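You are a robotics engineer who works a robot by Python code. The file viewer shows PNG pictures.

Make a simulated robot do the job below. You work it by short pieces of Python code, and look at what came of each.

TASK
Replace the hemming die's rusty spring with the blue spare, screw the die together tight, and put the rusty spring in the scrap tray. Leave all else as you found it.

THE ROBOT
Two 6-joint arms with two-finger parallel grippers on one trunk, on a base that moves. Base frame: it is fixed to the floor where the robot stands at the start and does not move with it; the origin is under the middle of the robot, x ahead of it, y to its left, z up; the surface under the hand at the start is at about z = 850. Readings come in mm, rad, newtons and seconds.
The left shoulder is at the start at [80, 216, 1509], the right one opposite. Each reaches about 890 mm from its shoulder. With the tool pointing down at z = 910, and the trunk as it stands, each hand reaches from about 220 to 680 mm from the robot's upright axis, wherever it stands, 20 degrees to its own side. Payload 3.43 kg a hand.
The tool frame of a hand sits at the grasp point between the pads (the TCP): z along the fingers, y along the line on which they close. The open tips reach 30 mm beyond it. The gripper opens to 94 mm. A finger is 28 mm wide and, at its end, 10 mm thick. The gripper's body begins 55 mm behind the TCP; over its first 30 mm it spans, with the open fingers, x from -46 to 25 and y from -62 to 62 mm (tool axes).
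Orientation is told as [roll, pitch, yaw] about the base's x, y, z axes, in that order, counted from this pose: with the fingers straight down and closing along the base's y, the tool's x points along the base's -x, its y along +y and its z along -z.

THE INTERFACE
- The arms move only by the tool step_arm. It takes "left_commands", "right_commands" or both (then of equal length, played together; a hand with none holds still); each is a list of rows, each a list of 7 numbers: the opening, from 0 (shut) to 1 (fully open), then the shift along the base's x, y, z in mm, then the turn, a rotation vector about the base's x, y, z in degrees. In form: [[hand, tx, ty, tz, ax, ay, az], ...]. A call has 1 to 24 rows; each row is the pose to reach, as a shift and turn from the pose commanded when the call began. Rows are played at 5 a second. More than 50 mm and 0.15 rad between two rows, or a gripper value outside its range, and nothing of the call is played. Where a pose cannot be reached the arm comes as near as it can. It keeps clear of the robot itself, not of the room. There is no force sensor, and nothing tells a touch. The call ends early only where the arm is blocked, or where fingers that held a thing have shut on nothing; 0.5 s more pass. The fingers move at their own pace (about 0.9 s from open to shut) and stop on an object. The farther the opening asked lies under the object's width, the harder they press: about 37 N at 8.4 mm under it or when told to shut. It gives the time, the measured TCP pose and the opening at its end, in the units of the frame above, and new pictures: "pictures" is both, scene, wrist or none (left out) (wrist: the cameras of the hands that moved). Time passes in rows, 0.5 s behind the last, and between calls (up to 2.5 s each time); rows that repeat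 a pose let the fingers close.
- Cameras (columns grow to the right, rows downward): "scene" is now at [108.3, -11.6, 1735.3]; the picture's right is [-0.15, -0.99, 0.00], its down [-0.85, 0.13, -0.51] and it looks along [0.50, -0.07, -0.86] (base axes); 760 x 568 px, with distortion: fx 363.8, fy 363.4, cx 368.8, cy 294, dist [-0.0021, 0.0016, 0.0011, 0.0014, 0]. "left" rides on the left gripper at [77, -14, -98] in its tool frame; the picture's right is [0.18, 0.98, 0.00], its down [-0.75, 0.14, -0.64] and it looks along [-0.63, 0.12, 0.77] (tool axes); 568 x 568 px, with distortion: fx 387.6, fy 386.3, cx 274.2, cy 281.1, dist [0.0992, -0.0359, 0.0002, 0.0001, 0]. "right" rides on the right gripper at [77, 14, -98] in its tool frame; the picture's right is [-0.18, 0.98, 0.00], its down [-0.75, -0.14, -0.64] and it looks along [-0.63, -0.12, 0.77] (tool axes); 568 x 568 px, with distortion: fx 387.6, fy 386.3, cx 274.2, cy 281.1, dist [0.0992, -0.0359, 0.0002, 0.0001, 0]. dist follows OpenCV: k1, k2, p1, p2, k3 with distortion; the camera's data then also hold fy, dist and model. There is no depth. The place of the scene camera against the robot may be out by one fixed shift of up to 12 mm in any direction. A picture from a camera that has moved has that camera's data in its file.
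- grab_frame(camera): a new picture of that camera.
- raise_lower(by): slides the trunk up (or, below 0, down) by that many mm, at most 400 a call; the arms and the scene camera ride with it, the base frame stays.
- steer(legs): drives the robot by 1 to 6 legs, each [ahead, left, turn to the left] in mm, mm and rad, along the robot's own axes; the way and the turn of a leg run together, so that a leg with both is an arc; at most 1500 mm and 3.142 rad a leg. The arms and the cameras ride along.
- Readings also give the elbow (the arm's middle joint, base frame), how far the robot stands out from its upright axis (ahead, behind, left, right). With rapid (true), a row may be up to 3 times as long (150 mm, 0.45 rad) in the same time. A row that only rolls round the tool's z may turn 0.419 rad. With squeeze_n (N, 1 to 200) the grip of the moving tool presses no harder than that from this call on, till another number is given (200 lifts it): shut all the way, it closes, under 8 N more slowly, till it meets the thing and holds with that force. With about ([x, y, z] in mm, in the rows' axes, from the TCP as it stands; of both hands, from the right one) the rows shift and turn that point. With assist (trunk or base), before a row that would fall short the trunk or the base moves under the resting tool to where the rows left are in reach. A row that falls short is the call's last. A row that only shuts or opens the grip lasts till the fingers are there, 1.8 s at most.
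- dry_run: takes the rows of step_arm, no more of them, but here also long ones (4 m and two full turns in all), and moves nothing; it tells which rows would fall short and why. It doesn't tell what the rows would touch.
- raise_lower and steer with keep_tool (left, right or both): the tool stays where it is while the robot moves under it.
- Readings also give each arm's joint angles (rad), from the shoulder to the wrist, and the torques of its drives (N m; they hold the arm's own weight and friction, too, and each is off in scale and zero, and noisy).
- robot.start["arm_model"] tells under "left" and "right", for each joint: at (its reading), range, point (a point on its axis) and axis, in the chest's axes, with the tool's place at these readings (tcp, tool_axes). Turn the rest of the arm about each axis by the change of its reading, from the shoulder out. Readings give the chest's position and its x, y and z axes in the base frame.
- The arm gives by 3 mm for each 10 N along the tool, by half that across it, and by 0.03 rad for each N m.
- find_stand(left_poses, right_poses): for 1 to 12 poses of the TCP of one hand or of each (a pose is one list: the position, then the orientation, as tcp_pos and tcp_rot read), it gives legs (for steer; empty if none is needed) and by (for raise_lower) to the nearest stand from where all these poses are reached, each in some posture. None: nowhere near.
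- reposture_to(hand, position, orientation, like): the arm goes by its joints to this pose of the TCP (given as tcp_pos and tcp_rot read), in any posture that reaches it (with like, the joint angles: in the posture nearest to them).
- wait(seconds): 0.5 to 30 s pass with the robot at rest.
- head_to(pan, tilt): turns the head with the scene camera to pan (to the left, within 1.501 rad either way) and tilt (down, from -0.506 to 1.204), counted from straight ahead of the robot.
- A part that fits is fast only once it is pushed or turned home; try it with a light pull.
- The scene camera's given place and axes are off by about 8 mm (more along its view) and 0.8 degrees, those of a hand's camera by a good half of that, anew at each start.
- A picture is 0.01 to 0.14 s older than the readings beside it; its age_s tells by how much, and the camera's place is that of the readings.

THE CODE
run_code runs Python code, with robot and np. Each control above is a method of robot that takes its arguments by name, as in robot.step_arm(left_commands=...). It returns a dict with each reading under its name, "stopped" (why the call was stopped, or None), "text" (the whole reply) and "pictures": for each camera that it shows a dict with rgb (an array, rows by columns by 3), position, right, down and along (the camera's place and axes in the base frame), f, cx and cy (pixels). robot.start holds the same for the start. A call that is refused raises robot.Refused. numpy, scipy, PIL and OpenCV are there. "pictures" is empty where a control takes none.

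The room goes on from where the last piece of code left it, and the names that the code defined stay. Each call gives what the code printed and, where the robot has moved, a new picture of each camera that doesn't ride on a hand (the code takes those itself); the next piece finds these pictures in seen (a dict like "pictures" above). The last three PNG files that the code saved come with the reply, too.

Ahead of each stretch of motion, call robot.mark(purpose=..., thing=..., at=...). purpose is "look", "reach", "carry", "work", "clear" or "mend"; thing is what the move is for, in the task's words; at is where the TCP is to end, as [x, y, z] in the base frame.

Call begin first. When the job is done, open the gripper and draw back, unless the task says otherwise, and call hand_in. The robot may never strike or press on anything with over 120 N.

Request:
begin()

```text
The code runs in /workdir/runs/start0.
time_s: 0.0
left_tcp_pos: [560.3, 46.7, 1103.1]
left_tcp_rot: [0.0, -0.001, 0.001]
left_opening: 93.7
left_joint angles: [-0.337, 0.497, 0.0, 1.508, 0.0, -2.005, 0.337]
left_joint torques: [-1.13, 15.63, -0.92, 8.04, 0.08, -0.05, -0.07]
left_elbow: [273.0, 147.5, 1207.7]
right_tcp_pos: [531.4, -330.5, 998.6]
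right_tcp_rot: [-0.001, 0.0, 0.0]
right_opening: 94.0
right_joint angles: [0.248, 0.316, 0.0, 1.459, 0.0, -1.775, -0.248]
right_joint torques: [-0.1, 14.4, 0.39, 6.68, 0.02, 0.08, -0.03]
right_elbow: [223.0, -253.0, 1174.7]
trunk travel left (down, up): [-840.0, 0.0]
robot x, y, heading: [-0.8, 0.2, 0.002]
stands out: [611.0, 332.0, 305.0, 392.0]
chest position: [0.6, 0.3, 1508.9]
chest axes: [[1.0, 0.0, -0.0003], [0.0, 1.0, 0.0001], [0.0003, -0.0001, 1.0]]
head pan, tilt: [-0.147, 1.037]
at 0 s; pictures: scene
```

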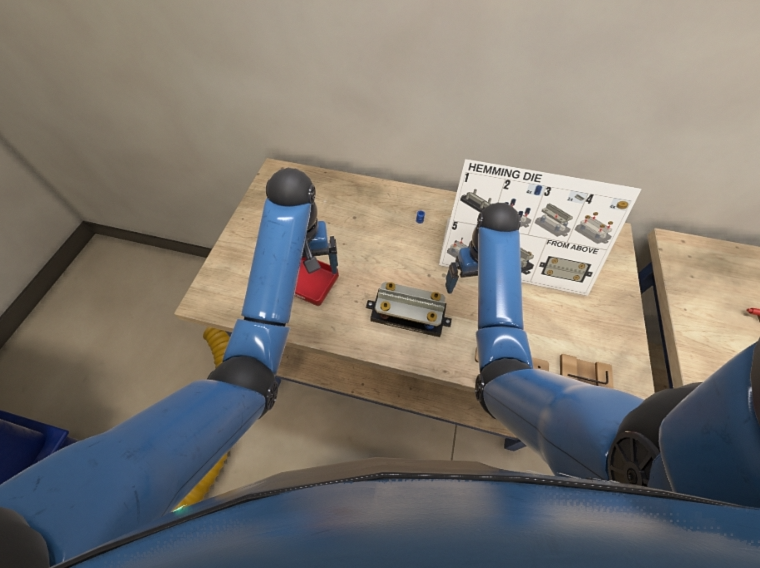

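```python
import numpy as np, cv2, json
from PIL import Image
print(robot.start.keys())
print(robot.start['arm_model'])
def save(img,name,crop=None,scale=1):
    a=img
    if crop: a=a[crop[1]:crop[3],crop[0]:crop[2]]
    if scale!=1: a=cv2.resize(a,None,fx=scale,fy=scale,interpolation=cv2.INTER_CUBIC)
    Image.fromarray(a).save(name)
P={}
for c in ['scene','left','right']:
    r=robot.grab_frame(camera=c)
    P[c]=r['pictures'][c]
    print(c,{k:v for k,v in P[c].items() if k!='rgb'})
save(P['scene']['rgb'],'s.png',(330,140,660,420),4)
save(P['left']['rgb'],'l.png',None,1.6)
save(P['right']['rgb'],'r.png',None,1.6)
```

```text
dict_keys(['stopped', 'text', 'time_s', 'left_tcp_pos', 'left_tcp_rot', 'left_opening', 'left_joint angles', 'left_joint torques', 'left_elbow', 'right_tcp_pos', 'right_tcp_rot', 'right_opening', 'right_joint angles', 'right_joint torques', 'right_elbow', 'trunk travel left (down, up)', 'robot x, y, heading', 'stands out', 'chest position', 'chest axes', 'head pan, tilt', 'pictures', 'arm_model'])
{'left': {'at': [-0.33737, 0.49794, 0.0, 1.50779, 0.0, -2.00573, 0.33737], 'range': [[-1.8675, 1.8675], [-1.15192, 2.16421], [0.0, 0.0], [0.03491, 2.56563], [-2.86234, 2.86234], [-2.00713, 2.00713], [-3.00197, 3.00197]], 'point': [[79.6, 215.7, 102.1], [79.6, 215.7, 0.2], [128.6, 198.5, -95.3], [273.7, 147.6, -300.5], [375.4, 112.0, -291.2], [560.1, 47.1, -200.2], [560.2, 47.1, -270.2]], 'axis': [[-0.0003, 0.0001, 1.0], [-0.3311, -0.9436, 0.0], [0.0, 0.0, 0.0], [-0.3311, -0.9436, 0.0], [-0.8557, 0.3002, -0.4215], [-0.331, -0.9436, -0.0001], [-0.0003, 0.0, 1.0]], 'slides': [False, False, False, False, False, False, False], 'tcp': [560.2, 47.1, -405.2], 'tool_axes': [[-1.0, 0.0, -0.0003], [0.0, 1.0, 0.0], [0.0003, 0.0, -1.0]]}, 'right': {'at': [0.24696,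 0.31573, 0.0, 1.45997, -0.00017, -1.7757, -0.24696], 'range': [[-1.8675, 1.8675], [-1.15192, 2.16421], [0.0, 0.0], [0.03491, 2.56563], [-2.86234, 2.86234], [-2.00713, 2.00713], [-3.00197, 3.00197]], 'point': [[79.6, -215.5, 102.1], [79.6, -215.5, 0.2], [112.4, -223.8, -103.1], [223.0, -251.7, -332.7], [326.7, -277.8, -348.3], [531.7, -329.5, -304.3], [531.7, -329.5, -374.3]], 'axis': [[0.0003, -0.0001, -1.0], [-0.2445, -0.9697, 0.0], [0.0, 0.0, 0.0], [-0.2445, -0.9697, 0.0], [0.9493, -0.2394, 0.2038], [-0.2445, -0.9696, 0.0001], [0.0003, -0.0002, -1.0]], 'slides': [False, False, False, False, False, False, False], 'tcp': [531.8, -329.6, -509.3], 'tool_axes': [[-1.0, 0.0001, -0.0003], [0.0001, 1.0, -0.0002], [0.0003, -0.0002, -1.0]]}}
scene {'position': array([ 108.3,  -11.6, 1735.3]), 'right': array([-0.1463, -0.9892,  0.    ]), 'down': array([-0.8519,  0.126 , -0.5083]), 'along': array([ 0.5028, -0.0743, -0.8612]), 'f': 363.8, 'cx': 368.8, 'cy': 294.0, 'fy': 363.4, 'dist': array([-0.0021,  0.0016,  0.0011,  0.0014,  0.    ]), 'model': 'radial', 'age_s': 0.127}
left {'position': array([ 484.3,   33.4, 1199.9]), 'right': array([-1.836e-01,  9.830e-01,  5.000e-04]), 'down': array([0.754 , 0.1406, 0.6417]), 'along': array([ 0.6307,  0.1182, -0.7669]), 'f': 387.6, 'cx': 274.2, 'cy': 281.1, 'fy': 386.3, 'dist': array([ 0.0992, -0.0359,  0.0002,  0.0001,  0.    ]), 'model': 'radial', 'age_s': 0.118}
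right {'position': array([ 453.8, -314.9, 1096.3]), 'right': array([1.847e-01, 9.828e-01, 6.000e-04]), 'down': array([ 0.7538, -0.1421,  0.6414]), 'along': array([ 0.6306, -0.1181, -0.7671]), 'f': 387.6, 'cx': 274.2, 'cy': 281.1, 'fy': 386.3, 'dist': array([ 0.0992, -0.0359,  0.0002,  0.0001,  0.    ]), 'model': 'radial', 'age_s': 0.109}
at 0 s; pictures: s.png, l.png, r.png
```

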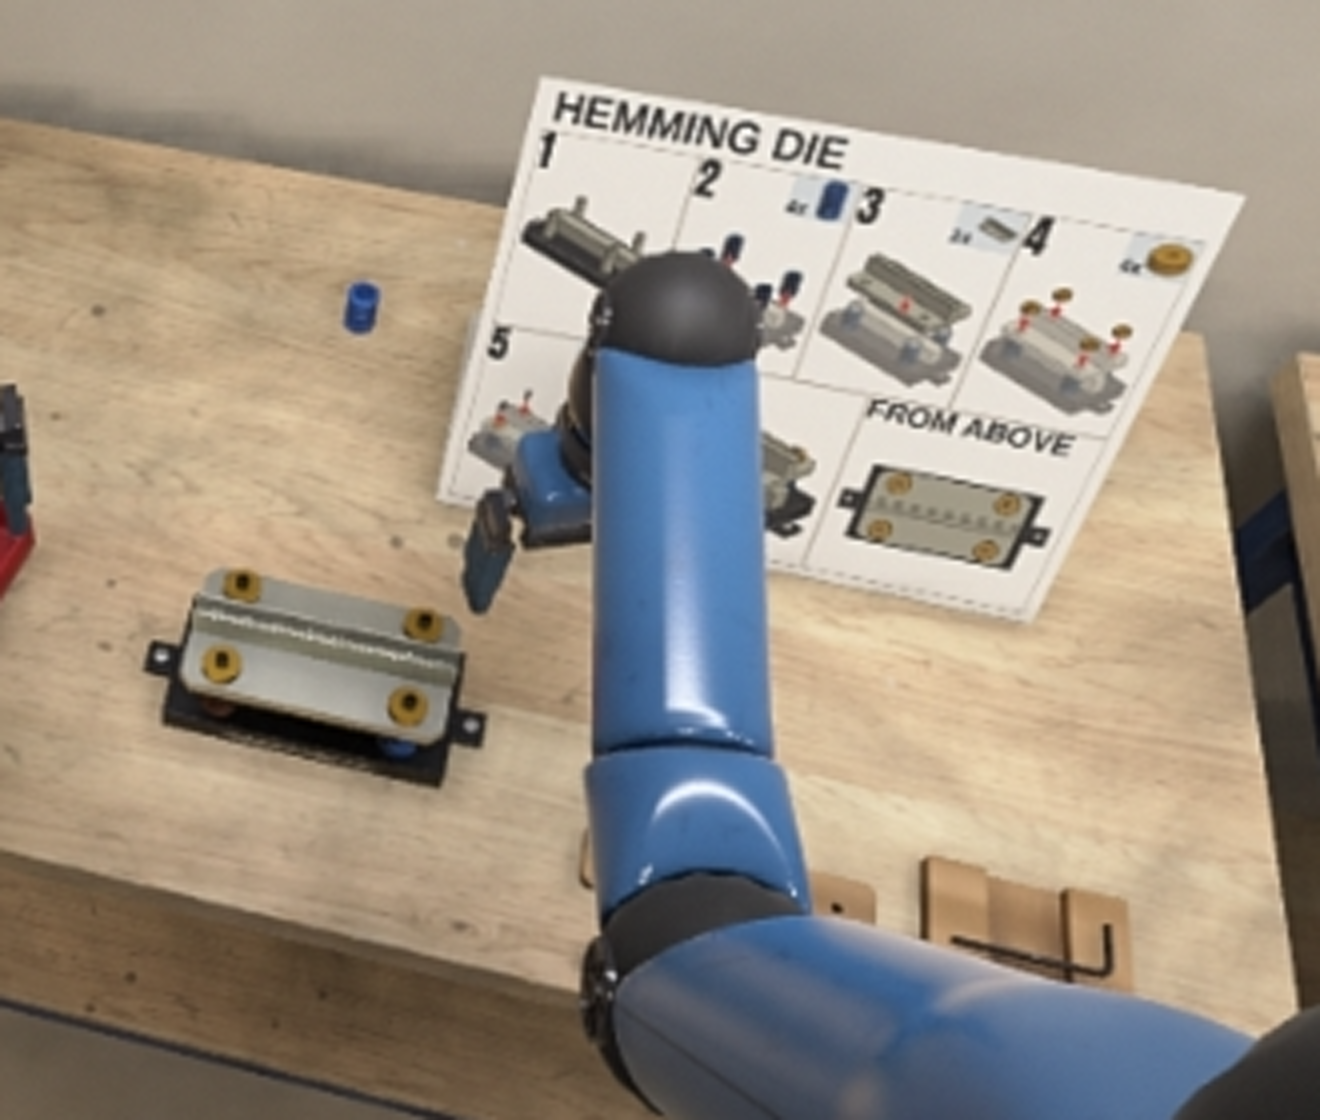

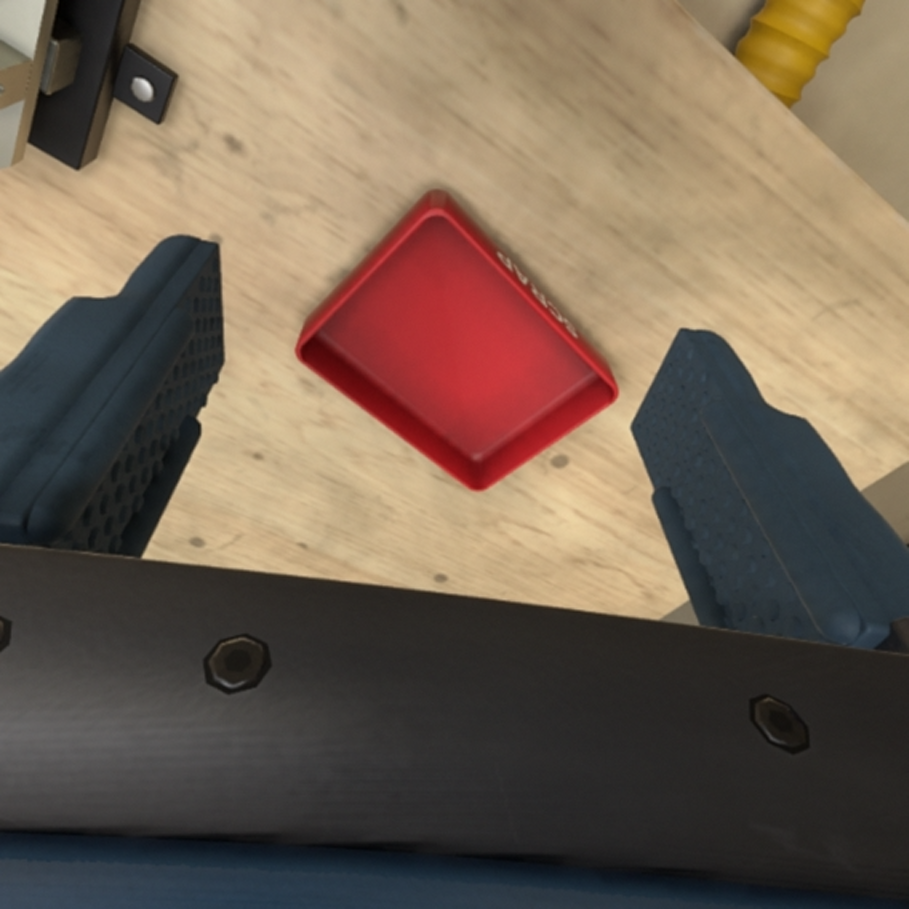

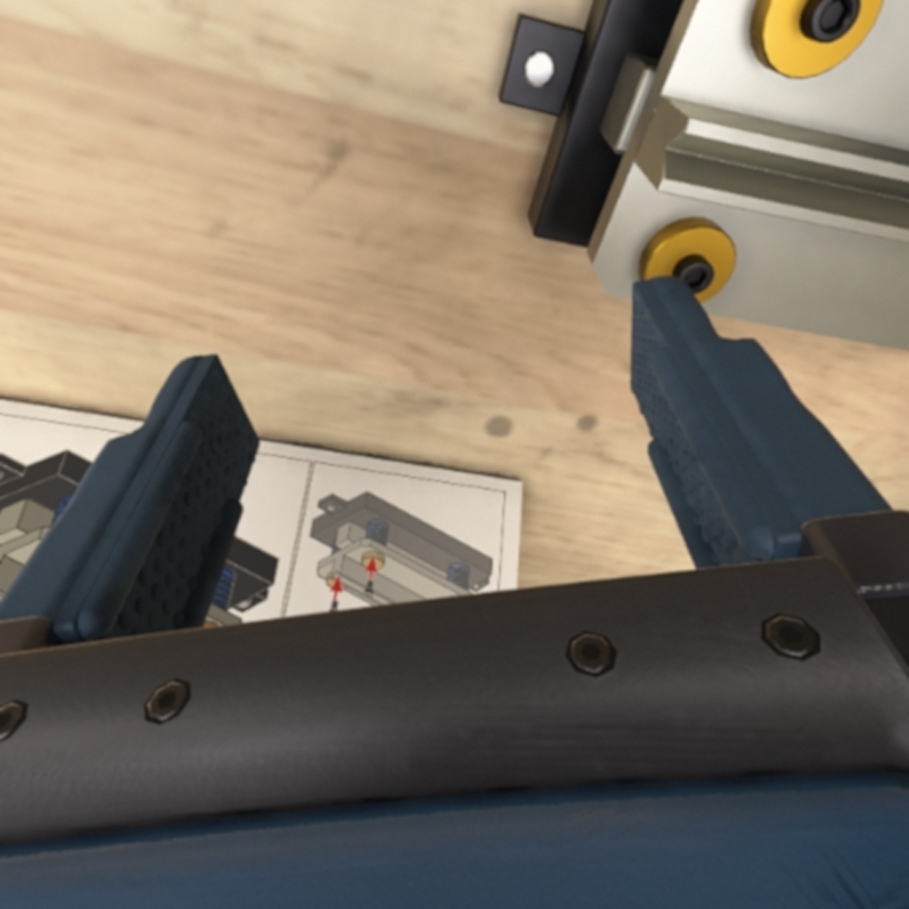

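```python
from scipy.spatial.transform import Rotation as Rot
def Kof(p): return np.array([[p['f'],0,p['cx']],[0,p['fy'],p['cy']],[0,0,1.]])
def Rof(p): return np.array([p['right'],p['down'],p['along']]).T
def ray(p,u,v):
    n=cv2.undistortPoints(np.array([[[u,v]]],float),Kof(p),np.array(p['dist'],float))[0,0]
    d=Rof(p)@np.array([n[0],n[1],1.]); return np.array(p['position'],float),d/np.linalg.norm(d)
def onz(p,u,v,z):
    o,d=ray(p,u,v); return o+d*(z-o[2])/d[2]
def proj(p,X):
    X=np.atleast_2d(np.array(X,float)); c=(X-p['position'])@Rof(p)
    return cv2.projectPoints(c,np.zeros(3),np.zeros(3),Kof(p),np.array(p['dist'],float))[0][:,0]
def tri(obs):
    A=np.zeros((3,3));b=np.zeros(3);rs=[]
    for p,u,v in obs:
        o,d=ray(p,u,v);M=np.eye(3)-np.outer(d,d);A+=M;b+=M@o;rs.append((M,o))
    X=np.linalg.solve(A,b);return X,[np.linalg.norm(M@(X-o)) for M,o in rs]
np.set_printoptions(precision=2,suppress=True,linewidth=150)
S0,L0,R0=P['scene'],P['left'],P['right']
sc=lambda u,v:(330+u/4,140+v/4)
print('boltR',tri([(S0,*sc(471,724)),(R0,539/1.6,68/1.6)]))
print('boltL',tri([(S0,*sc(162,657)),(L0,142/1.6,88/1.6)]))
print('screw FR',tri([(S0,*sc(425,620)),(R0,696/1.6,277/1.6)]))
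print('screw NR',tri([(S0,*sc(409,701)),(R0,834/1.6,14/1.6)]))
print('knot',tri([(S0,*sc(396,541)),(R0,587/1.6,423/1.6)]))
for n,(u,v),z in [('sNL',(222,660),920),('sFL',(243,581),920),('sNR',(409,701),920),('sFR',(425,620),920),('spring',(360,322),850),('key1',(955,940),870),('key2',(1108,973),870),('key3',(1108,925),870),('hole',(836,908),870),('blk',(585,860),860),('posterBL',(438,498),850),('posterBR',(1030,622),850)]:
    print(n,onz(S0,*sc(u,v),z))
print('tray',onz(L0,460/1.6,340/1.6,860))
save(S0['rgb'],'s.png',(440,320,660,420),6)
save(S0['rgb'],'s2.png',(355,265,465,350),10)
```

```text
boltR (array([ 501.59, -286.88,  857.8 ]), [np.float64(5.345042135771226), np.float64(5.345042135771114)])
boltL (array([566.46, -82.04, 891.2 ]), [np.float64(3.220602965632297), np.float64(3.220602965632161)])
screw FR (array([ 551.52, -254.33,  919.9 ]), [np.float64(3.751289694658851), np.float64(3.751289694658772)])
screw NR (array([ 492.64, -230.6 ,  924.27]), [np.float64(4.680914335183755), np.float64(4.6809143351839335)])
knot (array([ 671.08, -274.93,  831.38]), [np.float64(2.636885351444146), np.float64(2.6368853514443846)])
sNL [ 545.73 -119.38  920.  ]
sFL [ 602.39 -143.17  920.  ]
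sNR [ 499.57 -230.62  920.  ]
sFR [ 555.74 -254.73  920.  ]
spring [ 872.5  -290.56  850.  ]
key1 [ 315.54 -534.52  870.  ]
key2 [ 282.9  -616.86  870.  ]
key3 [ 310.97 -631.08  870.  ]
hole [ 345.36 -470.64  870.  ]
blk [ 401.4 -330.6  860. ]
posterBL [ 695.2  -310.32  850.  ]
posterBR [ 530.75 -696.09  850.  ]
tray [673.82  82.4  860.  ]
at 0 s; pictures: s.png, s2.png
```

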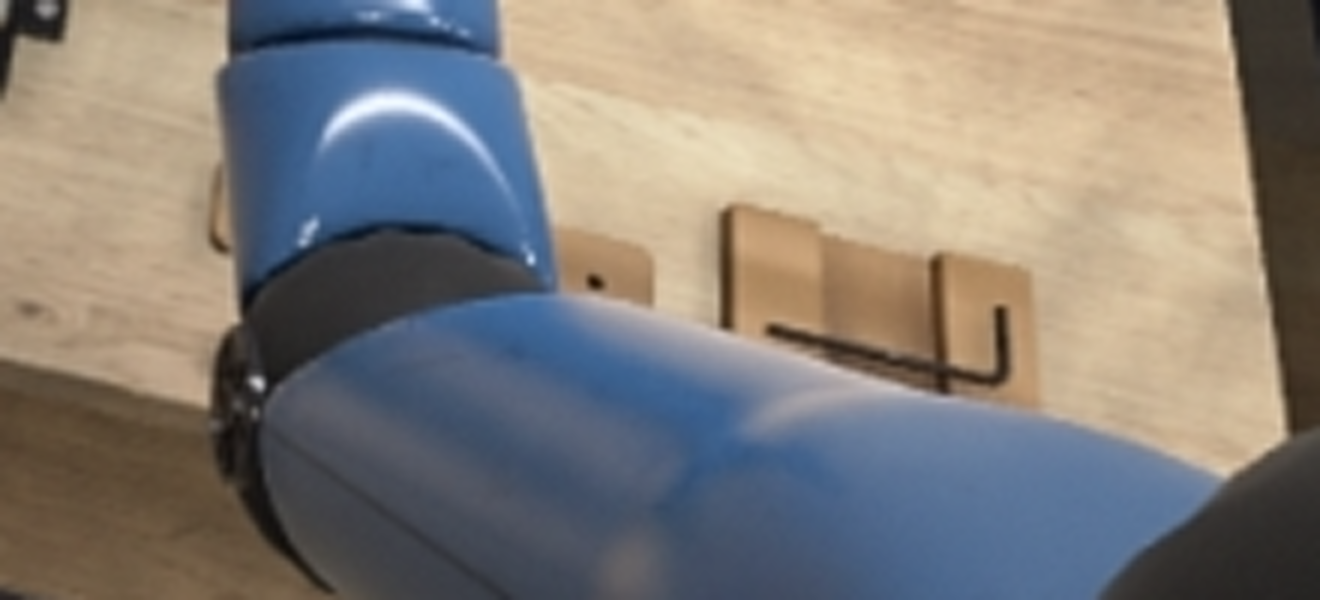

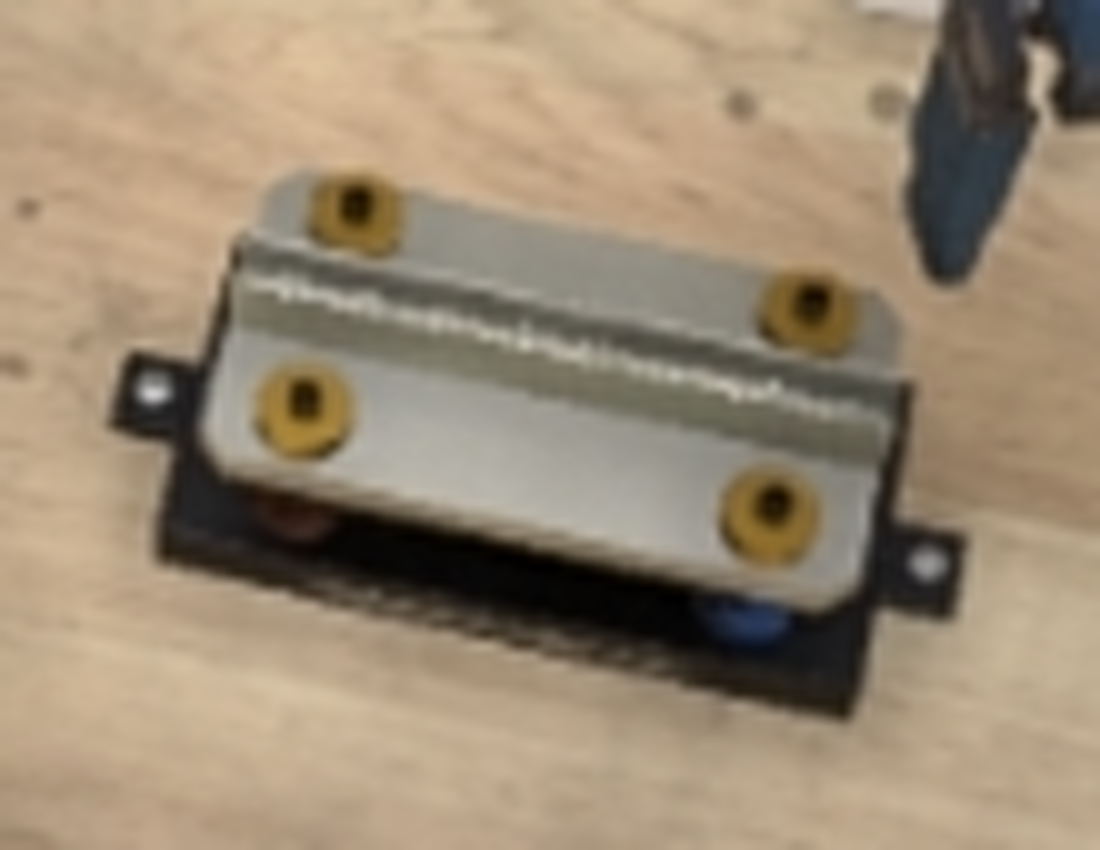

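```python
for n,(u,v) in dict(FL=(175,314),F2=(476,387),BL=(267,158),BR=(631,224),R2=(654,392)).items():
    print(n,onz(S0,u,v,850))
a=onz(S0,175,314,850);b=onz(S0,476,387,850);d=(a-b)/np.linalg.norm(a-b);n=np.array([d[1],-d[0],0]);print(n,np.degrees(np.arctan2(n[1],n[0])),a@n)
for z in (0,100,200,300):
    print(z,onz(S0,330,390,z)@n,onz(S0,505,437,z)@n,onz(S0,510,448,z)@n,onz(S0,510,448,z)@d, onz(S0,654,392,850)@d)
for pose in ([872,-290,900,0,0,-0.4],[872,-290,890,0,-0.5,-0.4],[872,-290,890,0,-0.8,-0.4]):
    for h in ('left_poses','right_poses'):
        try:
            r=robot.find_stand(**{h:[pose]});print(h,pose,r['text'])
        except robot.Refused as e: print(e)
save(S0['rgb'],'s.png',(160,140,680,480),2.5)
```

```text
FL [640.28 447.39 850.  ]
F2 [ 324.6  -309.12  850.  ]
BL [1248.52  194.49  850.  ]
BR [ 760.36 -951.52  850.  ]
R2 [ 250.17 -733.43  850.  ]
[ 0.92 -0.39  0.  ] -22.649822023612167 418.60659325459824
0 533.2182803519196 524.4161255894604 483.24849977599746 -516.7334005670168 -580.5282697522181
100 508.5076421003854 500.2127284352844 461.41746623695803 -485.1691666151345 -580.5282697522181
200 483.79700384885103 476.0093312811085 439.5864326979185 -453.6049326632521 -580.5282697522181
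300 459.08636559731684 451.8059341269325 417.755399158879 -422.0406987113697 -580.5282697522181
left_poses [872, -290, 900, 0, 0, -0.4] legs: [[150.0, 0.0, 0.0], [0.0, 0.0, -1.571]]
by: -200.0
right_poses [872, -290, 900, 0, 0, -0.4] legs: [[150.0, 0.0, 0.0], [0.0, 0.0, 0.524]]
by: -200.0
left_poses [872, -290, 890, 0, -0.5, -0.4] legs: [[75.0, -75.0, 0.0], [0.0, 0.0, -1.047]]
by: -300.0
right_poses [872, -290, 890, 0, -0.5, -0.4] legs: [[150.0, 0.0, 0.0], [0.0, 0.0, 0.262]]
by: -300.0
left_poses [872, -290, 890, 0, -0.8, -0.4] legs: [[75.0, -150.0, 0.0], [0.0, 0.0, -0.524]]
by: -400.0
right_poses [872, -290, 890, 0, -0.8, -0.4] legs: [[150.0, 0.0, 0.0]]
by: -300.0
at 0 s; pictures: scene, s.png
```

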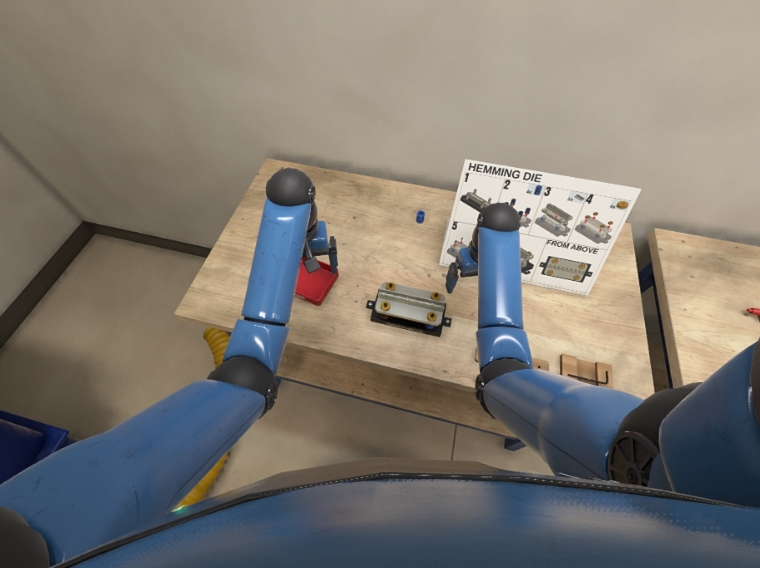

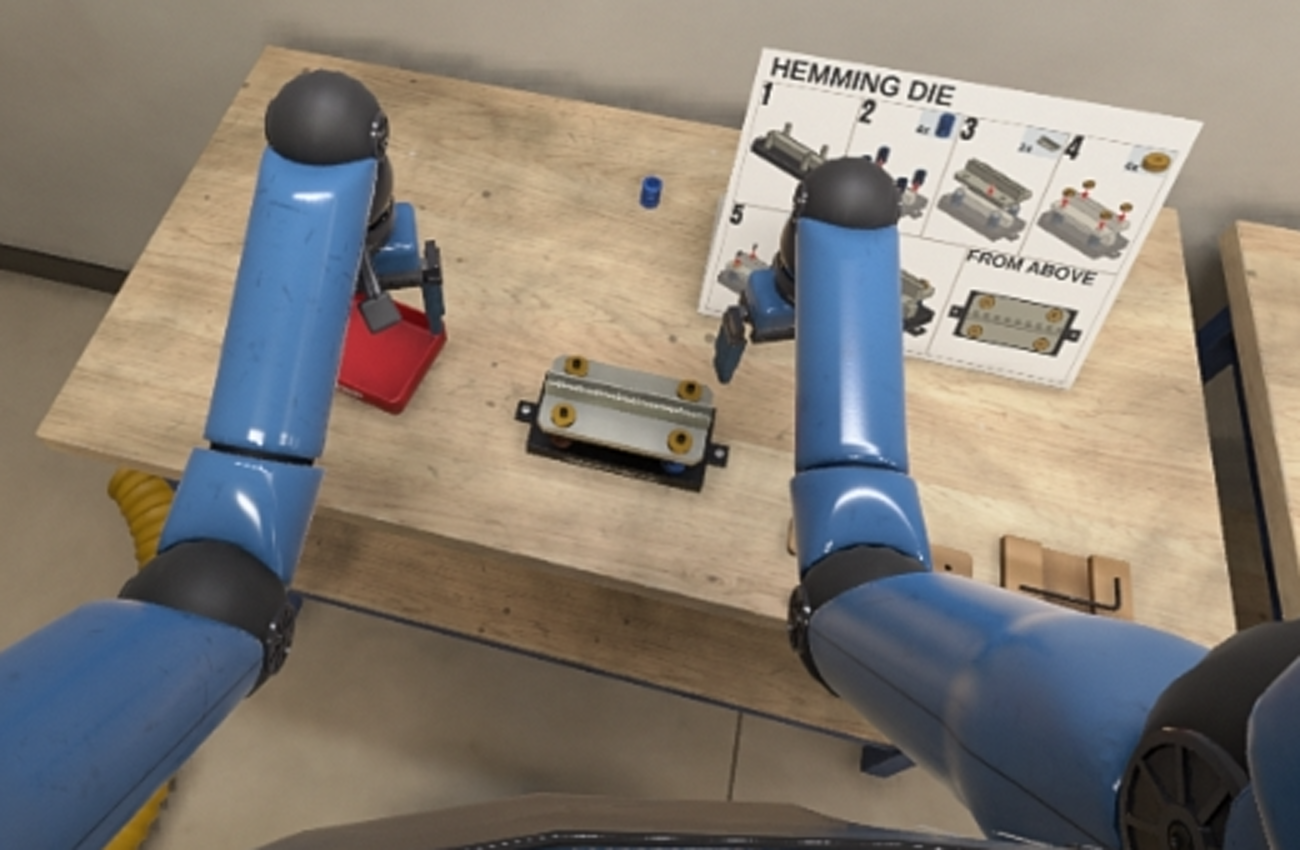

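```python
LOG=[]   # all pictures with readings
def keep(r,tag):
    global last
    last=r
    for c,p in r['pictures'].items():
        q=dict(p);q['cam']=c;q['tag']=tag
        for k in r:
            if k not in('pictures','text'): q[k]=r[k]
        LOG.append(q)
    return r
def show(r):
    for k in ['time_s','stopped','left_tcp_pos','left_tcp_rot','left_opening','left_joint angles','left_joint torques','right_tcp_pos','right_tcp_rot','right_opening','right_joint angles','right_joint torques','robot x, y, heading','chest position']:
        if k in r: print(k,r[k])
for c in ['scene','left','right']:
    r=keep(robot.grab_frame(camera=c),'start')
print(r['text'])
robot.mark(purpose='reach',thing='hex key',at=[448,-512,998])
r=keep(robot.steer(legs=[[85,13.8,-0.395]]),'stand');print(r['text'])
for c in ['left','right']:
    keep(robot.grab_frame(camera=c),'stand')
save(LOG[-3]['rgb'],'s.png',(250,140,580,420),4)
save(LOG[-2]['rgb'],'l.png',None,1.6)
save(LOG[-1]['rgb'],'r.png',None,1.6)
```

```text
taken
time_s: 1.8
left_tcp_pos: [621.7, -165.9, 1103.8]
left_tcp_rot: [-0.001, 0.001, -0.383]
left_opening: 93.7
left_joint angles: [-0.337, 0.497, 0.0, 1.508, 0.0, -2.007, 0.337]
left_joint torques: [-0.91, 15.52, -0.87, 8.03, 0.14, 0.04, -0.04]
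left_elbow: [395.8, 32.0, 1208.7]
right_tcp_pos: [454.5, -505.6, 999.3]
right_tcp_rot: [-0.002, -0.002, -0.383]
right_opening: 94.0
right_joint angles: [0.248, 0.316, 0.0, 1.457, 0.0, -1.775, -0.246]
right_joint torques: [-0.48, 14.85, 0.38, 6.93, -0.07, 0.13, 0.05]
right_elbow: [199.3, -319.0, 1177.5]
trunk travel left (down, up): [-840.0, 0.0]
robot x, y, heading: [81.9, -0.3, -0.385]
stands out: [609.0, 410.0, 344.0, 391.0]
chest position: [82.6, -0.4, 1508.3]
chest axes: [[0.9278, -0.373, 0.0013], [0.373, 0.9278, -0.0009], [-0.0009, 0.0013, 1.0]]
head pan, tilt: [-0.147, 1.037]
at 2 s; pictures: scene, s.png, l.png, r.png
```

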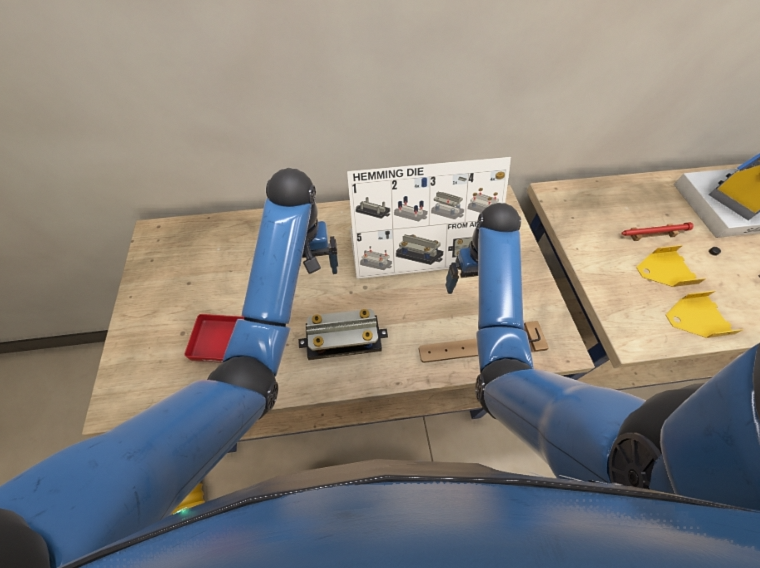

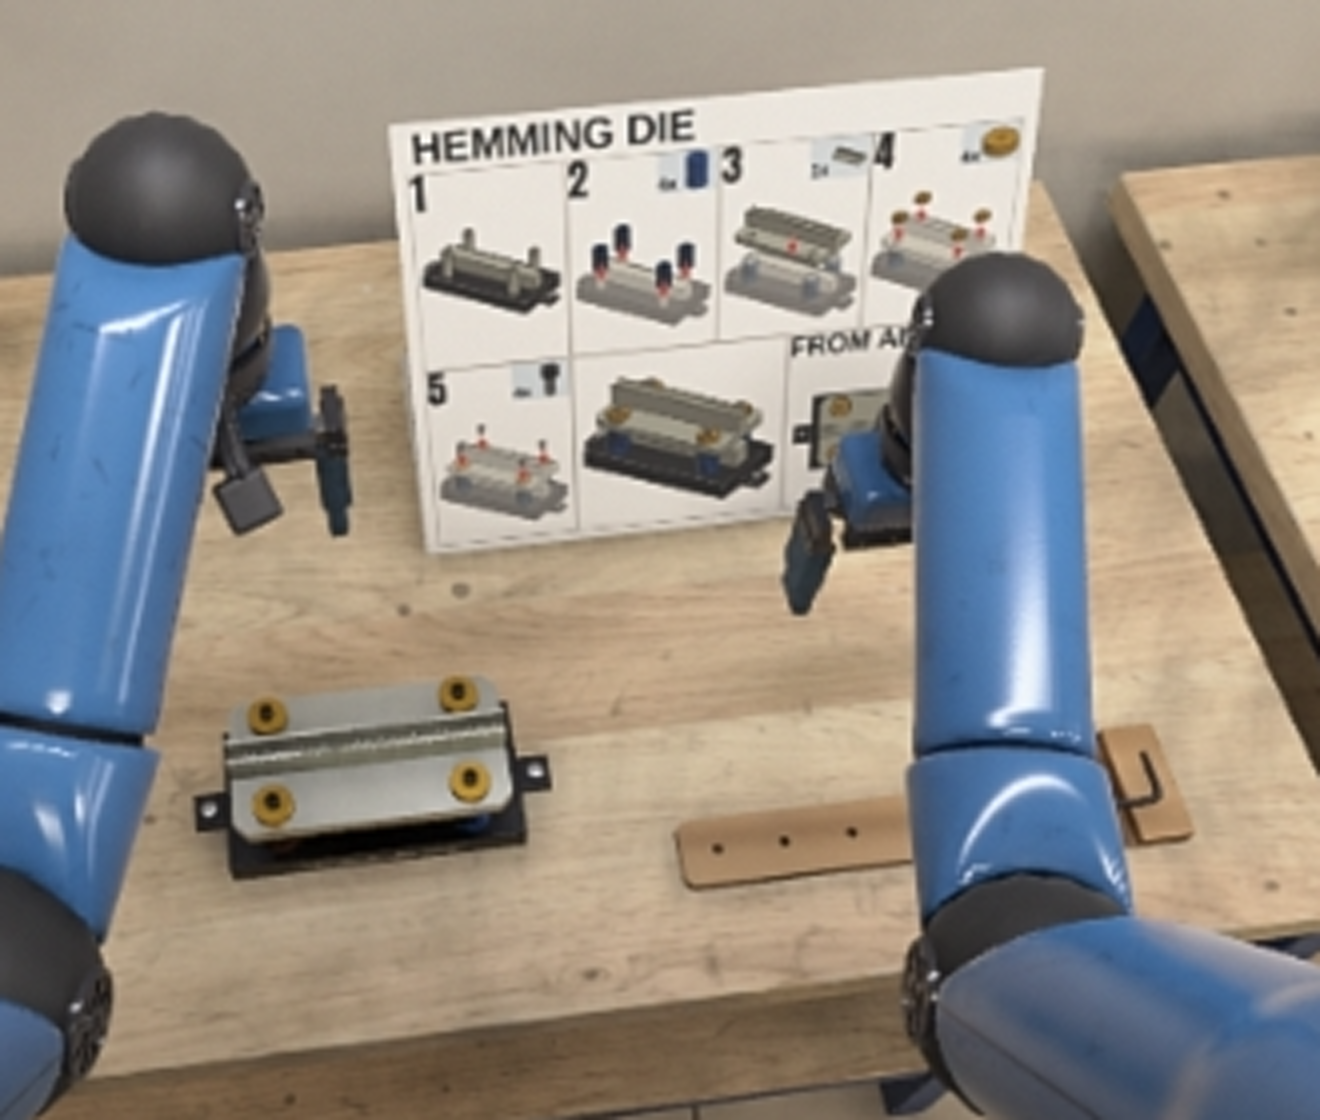

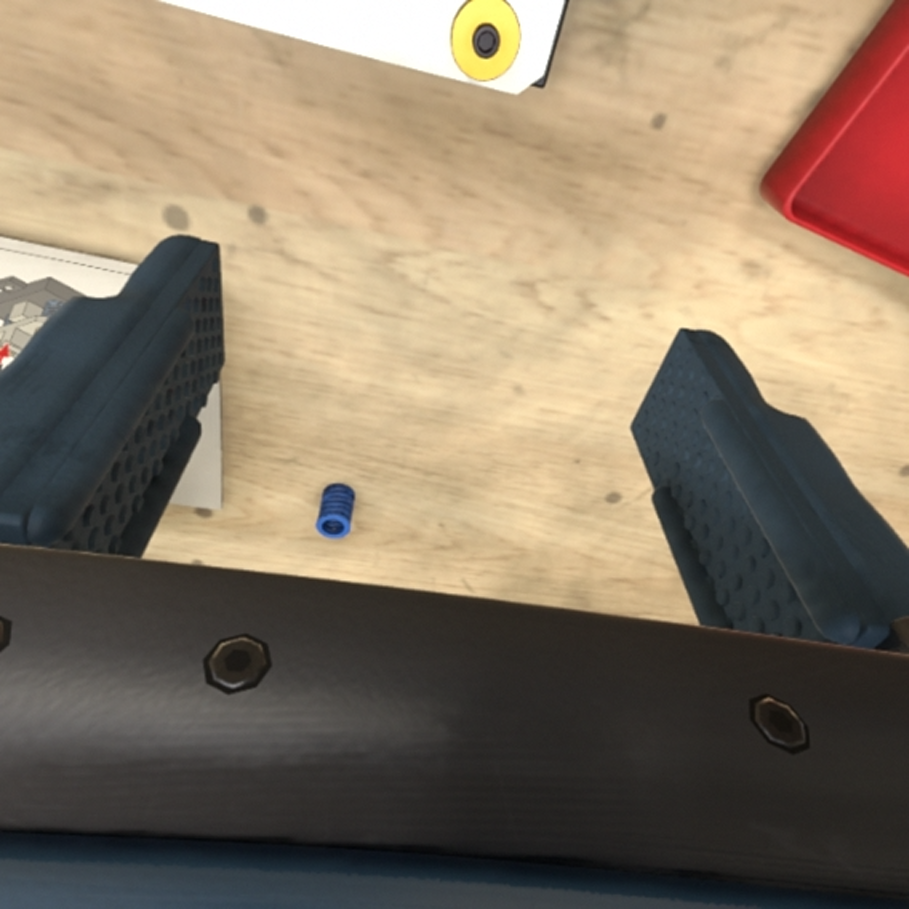

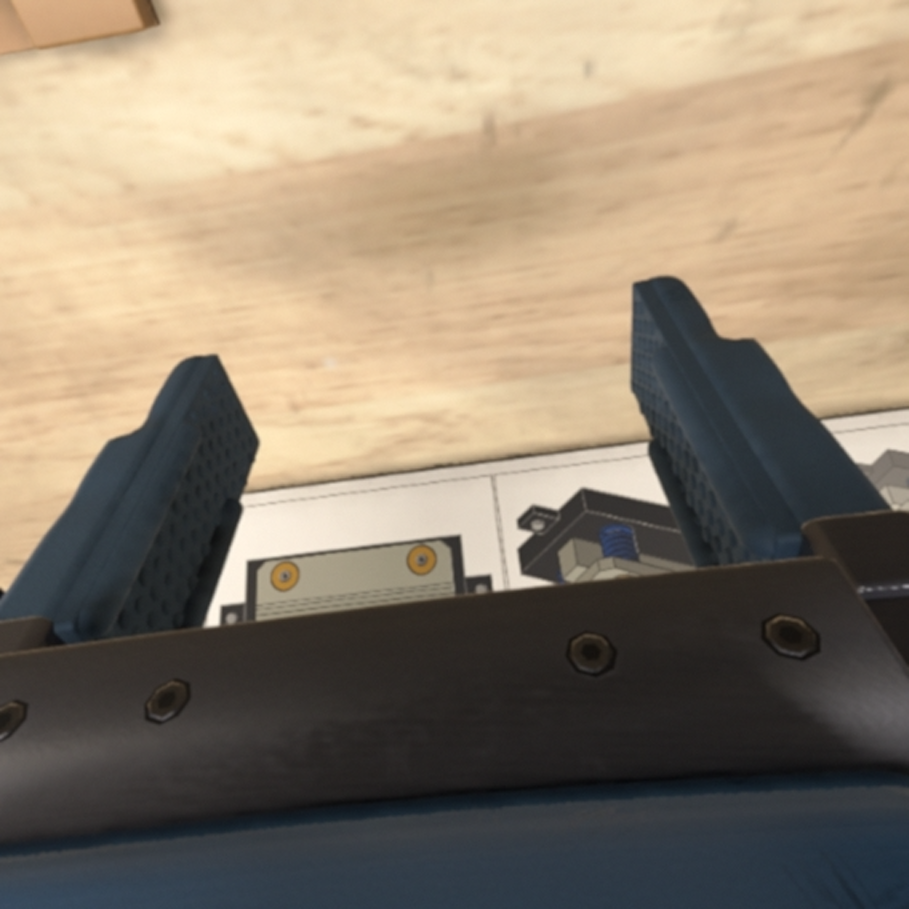

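```python
TH=np.radians(-22.6)
RB=Rot.from_euler('z',TH).as_matrix()     # bench frame -> base frame
RD=np.diag([-1.,1,-1])
def Rz(d): return Rot.from_euler('z',d,degrees=True).as_matrix()
def Rx(d): return Rot.from_euler('x',d,degrees=True).as_matrix()
def Ry(d): return Rot.from_euler('y',d,degrees=True).as_matrix()
def down(yaw): return Rz(yaw)@RD
def meas(r,h):
    return RB.T@np.array(r[h+'_tcp_pos'],float), RB.T@Rot.from_euler('xyz',r[h+'_tcp_rot']).as_matrix()@RD
def rpy(R): return Rot.from_matrix(R@RD).as_euler('xyz',degrees=True)
def inB(p):
    q=dict(p)
    for k in('position','right','down','along'): q[k]=RB.T@np.array(p[k],float)
    return q
def W(p): return [float(round(x,1)) for x in RB@np.array(p,float)]
print([(i,q['cam'],q['tag']) for i,q in enumerate(LOG)], LOG[-1].keys())
stand=r
# camera in tool frame from readings
for h,i in(('left',4),('right',5)):
    p,R=meas(stand,h);q=inB(LOG[i]);print(h,p,rpy(R),R.T@(q['position']-p));print((R.T@Rof(q)).T)
    p,R=meas(robot.start,h);q=inB(P[h]);print(R.T@(q['position']-p));print(np.round((R.T@Rof(q)).T,4).tolist())
def toolcam(h):
    p,R=meas(robot.start,h);q=inB(P[h]);M=R.T@Rof(q)
    q['position']=np.array([77,-14 if h=='left' else 14,-98.]);q['right'],q['down'],q['along']=M.T
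    return q
TC={h:toolcam(h) for h in('left','right')}
def ortho(q,o,ex,ey,nx,ny,res):
    # picture of the plane o+ex*i+ey*j
    i,j=np.meshgrid(np.arange(nx)*res,np.arange(ny)*res)
    X=np.array(o,float)+i[...,None]*np.array(ex,float)+j[...,None]*np.array(ey,float)
    c=(X.reshape(-1,3)-q['position'])@Rof(q);x=c[:,0]/c[:,2];y=c[:,1]/c[:,2];r2=x*x+y*y
    k1,k2,p1,p2,k3=q['dist'];s=1+k1*r2+k2*r2*r2
    u=q['f']*(x*s+2*p1*x*y+p2*(r2+2*x*x))+q['cx'];v=q['fy']*(y*s+p1*(r2+2*y*y)+2*p2*x*y)+q['cy']
    bad=(c[:,2]<1)|(r2>2.2);u[bad]=-9;v[bad]=-9
    return cv2.remap(q['rgb'],u.reshape(ny,nx).astype('f4'),v.reshape(ny,nx).astype('f4'),cv2.INTER_CUBIC)
q=dict(TC['left']);q['rgb']=LOG[4]['rgb']
im=ortho(q,[-30,47,-50],[1,0,0],[0,0,1],600,900,.1)
im=(255*(im/255.)**.6).astype('u1')
for k in range(0,900,100):
    cv2.line(im,(0,k),(600,k),(255,0,0),1);cv2.line(im,(k,0),(k,900),(255,0,0),1)
save(im,'f.png')
S1=inB(LOG[3]);S0b=inB(S0);s1=lambda u,v:(250+u/4,140+v/4)
for n,a,b in [('NL',(222,660),(273,802)),('FL',(243,581),(266,712)),('NR',(409,701),(471,778)),('FR',(425,620),(458,690)),('keyshort',(1108,925),(1145,755))]:
    for z in (870,) if n[0]=='k' else (920,): print(n,onz(S0b,*sc(*a),z),onz(S1,*s1(*b),z))
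for b in [(717,848),(784,841),(852,832)]: print(onz(S1,*s1(*b),865))
print(onz(S0b,*sc(836,908),865),onz(S0b,*sc(955,940),870),onz(S0b,*sc(1108,973),870))
print('spare',tri([(S0b,*sc(364,291)),(inB(LOG[4]),334/1.6,526/1.6)]))
save(LOG[3]['rgb'],'s.png',(345,165,455,285),9)
```

```text
[(0, 'scene', 'start'), (1, 'left', 'start'), (2, 'right', 'start'), (3, 'scene', 'stand'), (4, 'left', 'stand'), (5, 'right', 'stand')] dict_keys(['position', 'right', 'down', 'along', 'f', 'cx', 'cy', 'fy', 'dist', 'model', 'age_s', 'rgb', 'cam', 'tag', 'stopped', 'taken'])
left [ 637.71   85.76 1103.8 ] [-0.06  0.06  0.66] [ 78.76 -14.11 -97.71]
[[ 0.18  0.98  0.  ]
 [-0.75  0.14 -0.64]
 [-0.63  0.12  0.76]]
[ 75.92 -13.22 -96.88]
[[0.1826, 0.9832, -0.0007], [-0.7548, 0.1398, -0.6409], [-0.6301, 0.1176, 0.7675]]
right [ 613.9  -292.11  999.3 ] [-0.11 -0.11  0.66] [ 77.96  14.24 -97.18]
[[-0.18  0.98 -0.  ]
 [-0.75 -0.14 -0.64]
 [-0.63 -0.12  0.77]]
[ 77.6   15.5  -97.72]
[[-0.1847, 0.9828, -0.0016], [-0.7538, -0.1427, -0.6413], [-0.6306, -0.1173, 0.7672]]
NL [549.7   99.51 920.  ] [549.73  95.5  920.  ]
FL [611.15  99.32 920.  ] [611.38  95.95 920.  ]
NR [549.84 -20.93 920.  ] [549.42 -25.48 920.  ]
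FR [610.95 -21.6  920.  ] [610.71 -25.4  920.  ]
keyshort [ 529.61 -463.12  870.  ] [ 529.45 -467.19  870.  ]
[ 505.14 -177.02  865.  ]
[ 504.11 -220.31  865.  ]
[ 504.31 -264.81  865.  ]
[ 501.99 -303.7   865.  ] [ 496.73 -372.22  870.  ] [ 498.23 -460.77  870.  ]
spare (array([920.73,  64.55, 877.29]), [np.float64(4.902325797289387), np.float64(4.902325797289365)])
at 2 s; pictures: f.png, s.png
```

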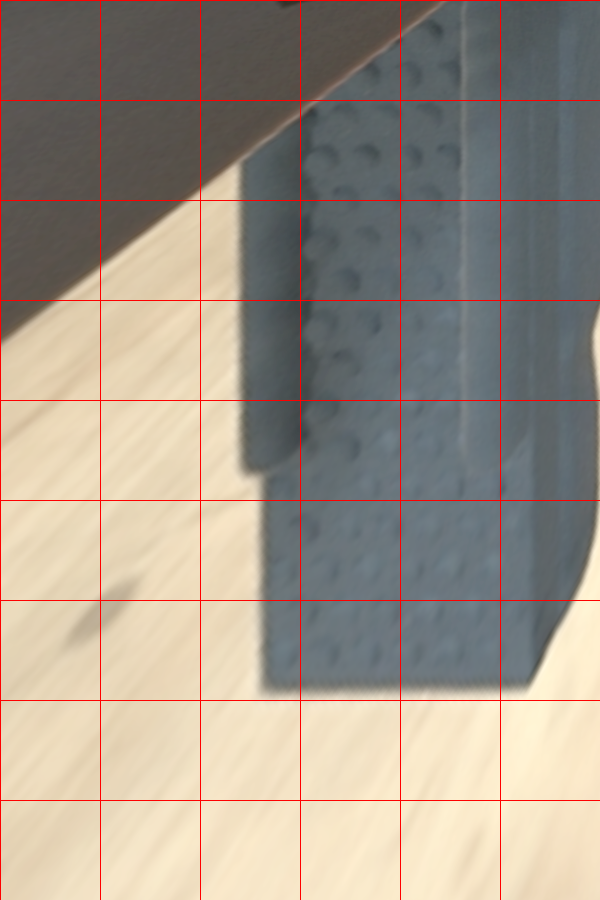

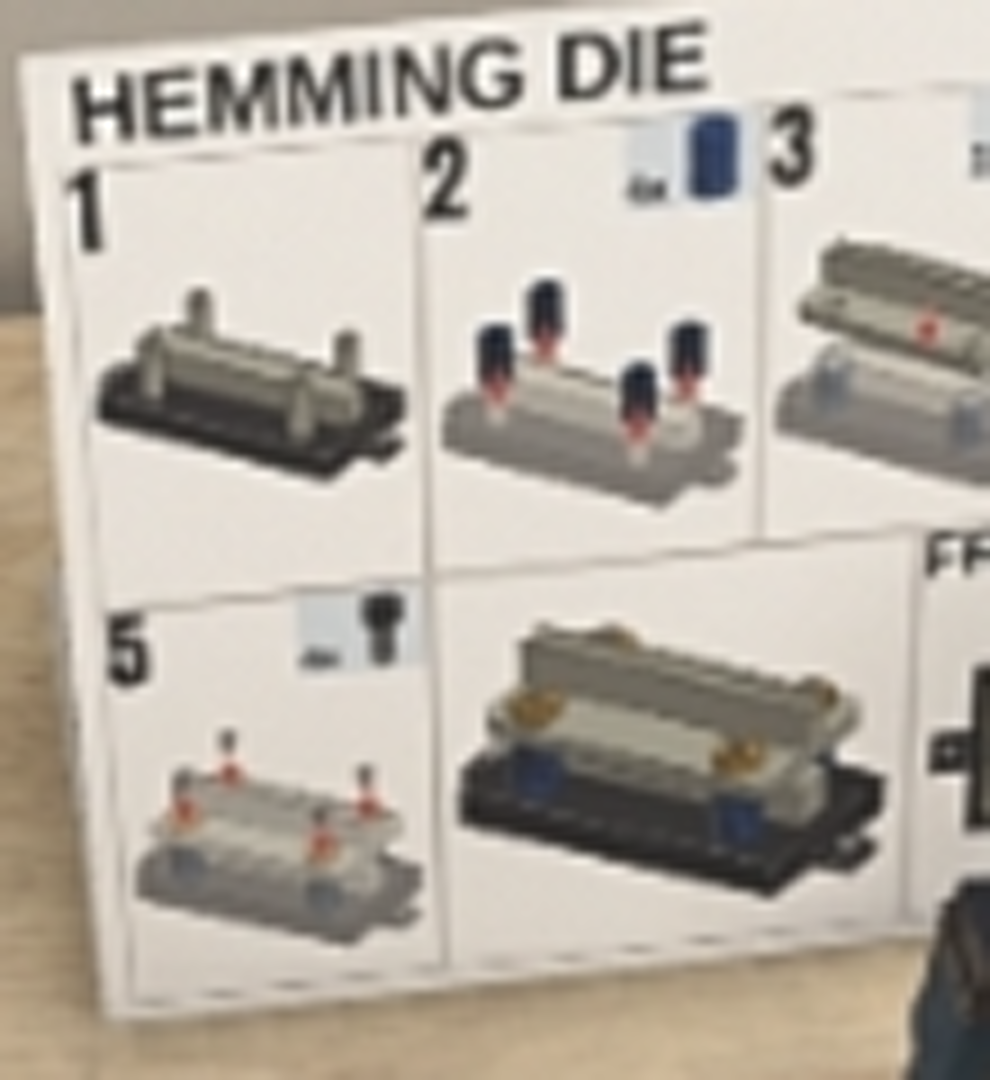

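```python
from scipy.optimize import least_squares
from scipy.spatial.transform import Slerp
from scipy.ndimage import gaussian_filter1d
CMD={h:[*meas(stand,h),94.] for h in('left','right')}
for h in CMD: CMD[h][1]=down(0.68)
for i in(1,2):
    LOG[i].update({k:v for k,v in robot.start.items() if k not in('pictures','text','arm_model')})
for i in(4,5):
    LOG[i].update({k:v for k,v in stand.items() if k not in('pictures','text')})
last=stand
def keep(r,tag):
    global last
    if 'left_tcp_pos' in r: last=r
    for c,p in r['pictures'].items():
        q=dict(p);q['cam']=c;q['tag']=tag
        q.update({k:v for k,v in last.items() if k not in('pictures','text')})
        q['cmd']={h:[CMD[h][0].copy(),CMD[h][1].copy(),CMD[h][2]] for h in CMD}
        LOG.append(q)
    return r
def snap(c,tag='',n=3):
    rs=[robot.grab_frame(camera=c) for _ in range(n)]
    r=rs[-1];r['pictures'][c]['rgb']=np.round(np.mean([x['pictures'][c]['rgb'] for x in rs],0)).astype('u1')
    keep(r,tag);print('pic',len(LOG)-1,c,tag);return inB(LOG[-1])
def plan(ways,v=35.,w=0.125,n=None,ease=True,rnd=0.):
    # ways: {hand:[(p,R,open),...]} with equal numbers of waypoints; None keeps the value before
    full={}
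    for h,wp in ways.items():
        L=[tuple(CMD[h])]
        for x in wp: L.append(tuple(L[-1][k] if x[k] is None else (np.array(x[k],float) if k<2 else float(x[k])) for k in range(3)))
        full[h]=L
    m=len(L)-1
    seg=np.array([max(max(np.linalg.norm(L[i+1][0]-L[i][0])/v,Rot.from_matrix(L[i+1][1]@L[i][1].T).magnitude()/w,abs(L[i+1][2]-L[i][2])/22,1e-3) for L in full.values()) for i in range(m)])
    T=np.r_[0,np.cumsum(seg)]
    if n is None:
        n=int(np.ceil(T[-1]-1e-6))
        if ease and n>=2: n=int(np.ceil(T[-1]+1.0))
    wt=np.ones(n)
    if ease and n>=3: wt[0]=.55;wt[-1]=.45
    s=np.clip(np.cumsum(wt)/wt.sum()*T[-1],0,T[-1])
    out={}
    for h,L in full.items():
        Pp=np.array([x[0] for x in L]);f=lambda t:np.array([np.interp(t,T,Pp[:,k]) for k in range(3)]).T
        if rnd:
            d=np.minimum(rnd,np.minimum(s,T[-1]-s));ps=np.mean([f(s+d*e) for e in np.linspace(-1,1,9)],0)
        else: ps=f(s)
        Rs=Slerp(T,Rot.from_matrix([x[1] for x in L]))(s).as_matrix()
        os_=np.interp(s,T,[x[2] for x in L])
        out[h]=list(zip(ps,Rs,os_))
    return out
def torows(h,poses):
    p0,R0_,_=CMD[h]
    return [[float(np.clip(o/94,0,1)),*map(float,RB@(p-p0)),*map(float,RB@Rot.from_matrix(R@R0_.T).as_rotvec(degrees=True))] for p,R,o in poses]
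def status(r,hs):
    for h in hs:
        p,R=meas(r,h);e=Rot.from_matrix(R@CMD[h][1].T).as_rotvec(degrees=True)
        print(h[0],'p',p,'rpy',rpy(R),'dp',p-CMD[h][0],'dr',e,'op',r[h+'_opening'],'\n   q',r[h+'_joint angles'],'tq',r[h+'_joint torques'])
def play(pl,tag='',quiet=False,**kw):
    n=len(next(iter(pl.values())));k=int(np.ceil(n/24));cuts=np.linspace(0,n,k+1).round().astype(int)
    for a,b in zip(cuts[:-1],cuts[1:]):
        r=robot.step_arm(**{h+'_commands':torows(h,pl[h][a:b]) for h in pl},**kw)
        for h in pl: CMD[h]=[np.array(pl[h][b-1][0],float),np.array(pl[h][b-1][1]),float(pl[h][b-1][2])]
        keep(r,tag)
        extra=[l for l in r['text'].split('\n') if l.split(':')[0] not in robot.start and l.strip()!='taken']
        if extra: print('NOTE',extra)
        if r['stopped']:
            print('STOPPED',r['stopped']);status(r,pl);raise RuntimeError('stopped')
    if not quiet: status(r,pl)
    return r
def go(h,*wp,v=35.,w=.125,n=None,ease=True,rnd=0.,**kw): return play(plan({h:list(wp)},v,w,n,ease,rnd),**kw)
def dry(ways):
    pl=plan(ways,n=min(24,4*len(next(iter(ways.values())))+4),ease=False)
    print(robot.dry_run(**{h+'_commands':torows(h,pl[h]) for h in pl})['text'])
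def mark(purpose,thing,p): robot.mark(purpose=purpose,thing=thing,at=W(p))
# finger based first guess of the cameras
FC={'left':[(682,329,14,47),(631,427,-14,47),(219,243,14,-47),(225,366,-14,-47)],'right':[(216,355,14,-47),(259,441,-14,-47),(633,284,14,47),(631,385,-14,47)]}
for h in FC:
    def f(x):
        q=dict(TC[h]);q['position']=x[:3]
        return np.concatenate([proj(q,[a*x[3]/14,b,30])[0]-(np.array([u+.5,v+.5])/1.6-.5) for u,v,a,b in FC[h]])
    s=least_squares(f,np.r_[TC[h]['position'],14]);print(h,s.x,s.fun)
dry({'right':[([497,-416,960],down(90),45)]})
mark('reach','hex key',[497,-416,960])
go('right',([548,-345,990],down(45),70));q1=snap('right','to key 1')
go('right',([497,-416,960],down(90),45));q2=snap('right','to key 2')
save(q1['rgb'],'a.png',None,1.6);save(q2['rgb'],'b.png',None,1.6)
```

```text
left [ 67.53 -14.52 -87.3   13.58] [ 0.03 -1.77  0.23  0.33 -0.22  1.5  -0.05 -0.18]
right [ 78.2   17.18 -95.08  13.05] [ 0.12 -0.01 -0.11  0.19  0.01 -0.04 -0.03 -0.12]
every row is in reach
NOTE ["right joints allow a turn about the tool's z of: [4.189, -1.745]"]
r p [ 550.29 -346.43  989.5 ] rpy [ 0.   -0.17 45.  ] dp [ 2.29 -1.43 -0.5 ] dr [ 0.12 -0.12  0.  ] op 68.9 
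   q [0.407, 0.183, 0.0, 1.614, 0.002, -1.796, -1.178] tq [-0.64, 12.6, 0.56, 6.62, -0.05, 0.03, 0.01]
pic 6 right to key 1
NOTE ["right joints allow a turn about the tool's z of: [5.061, -0.698]"]
r p [ 497.94 -414.8   959.3 ] rpy [ 0.17 -0.06 90.21] dp [ 0.94  1.2  -0.7 ] dr [0.06 0.17 0.21] op 44.0 
   q [0.614, 0.145, 0.0, 1.571, -0.002, -1.716, -2.176] tq [-1.15, 11.41, 0.84, 7.0, -0.06, 0.12, 0.02]
pic 7 right to key 2
at 6 s; pictures: scene, a.png, b.png
```

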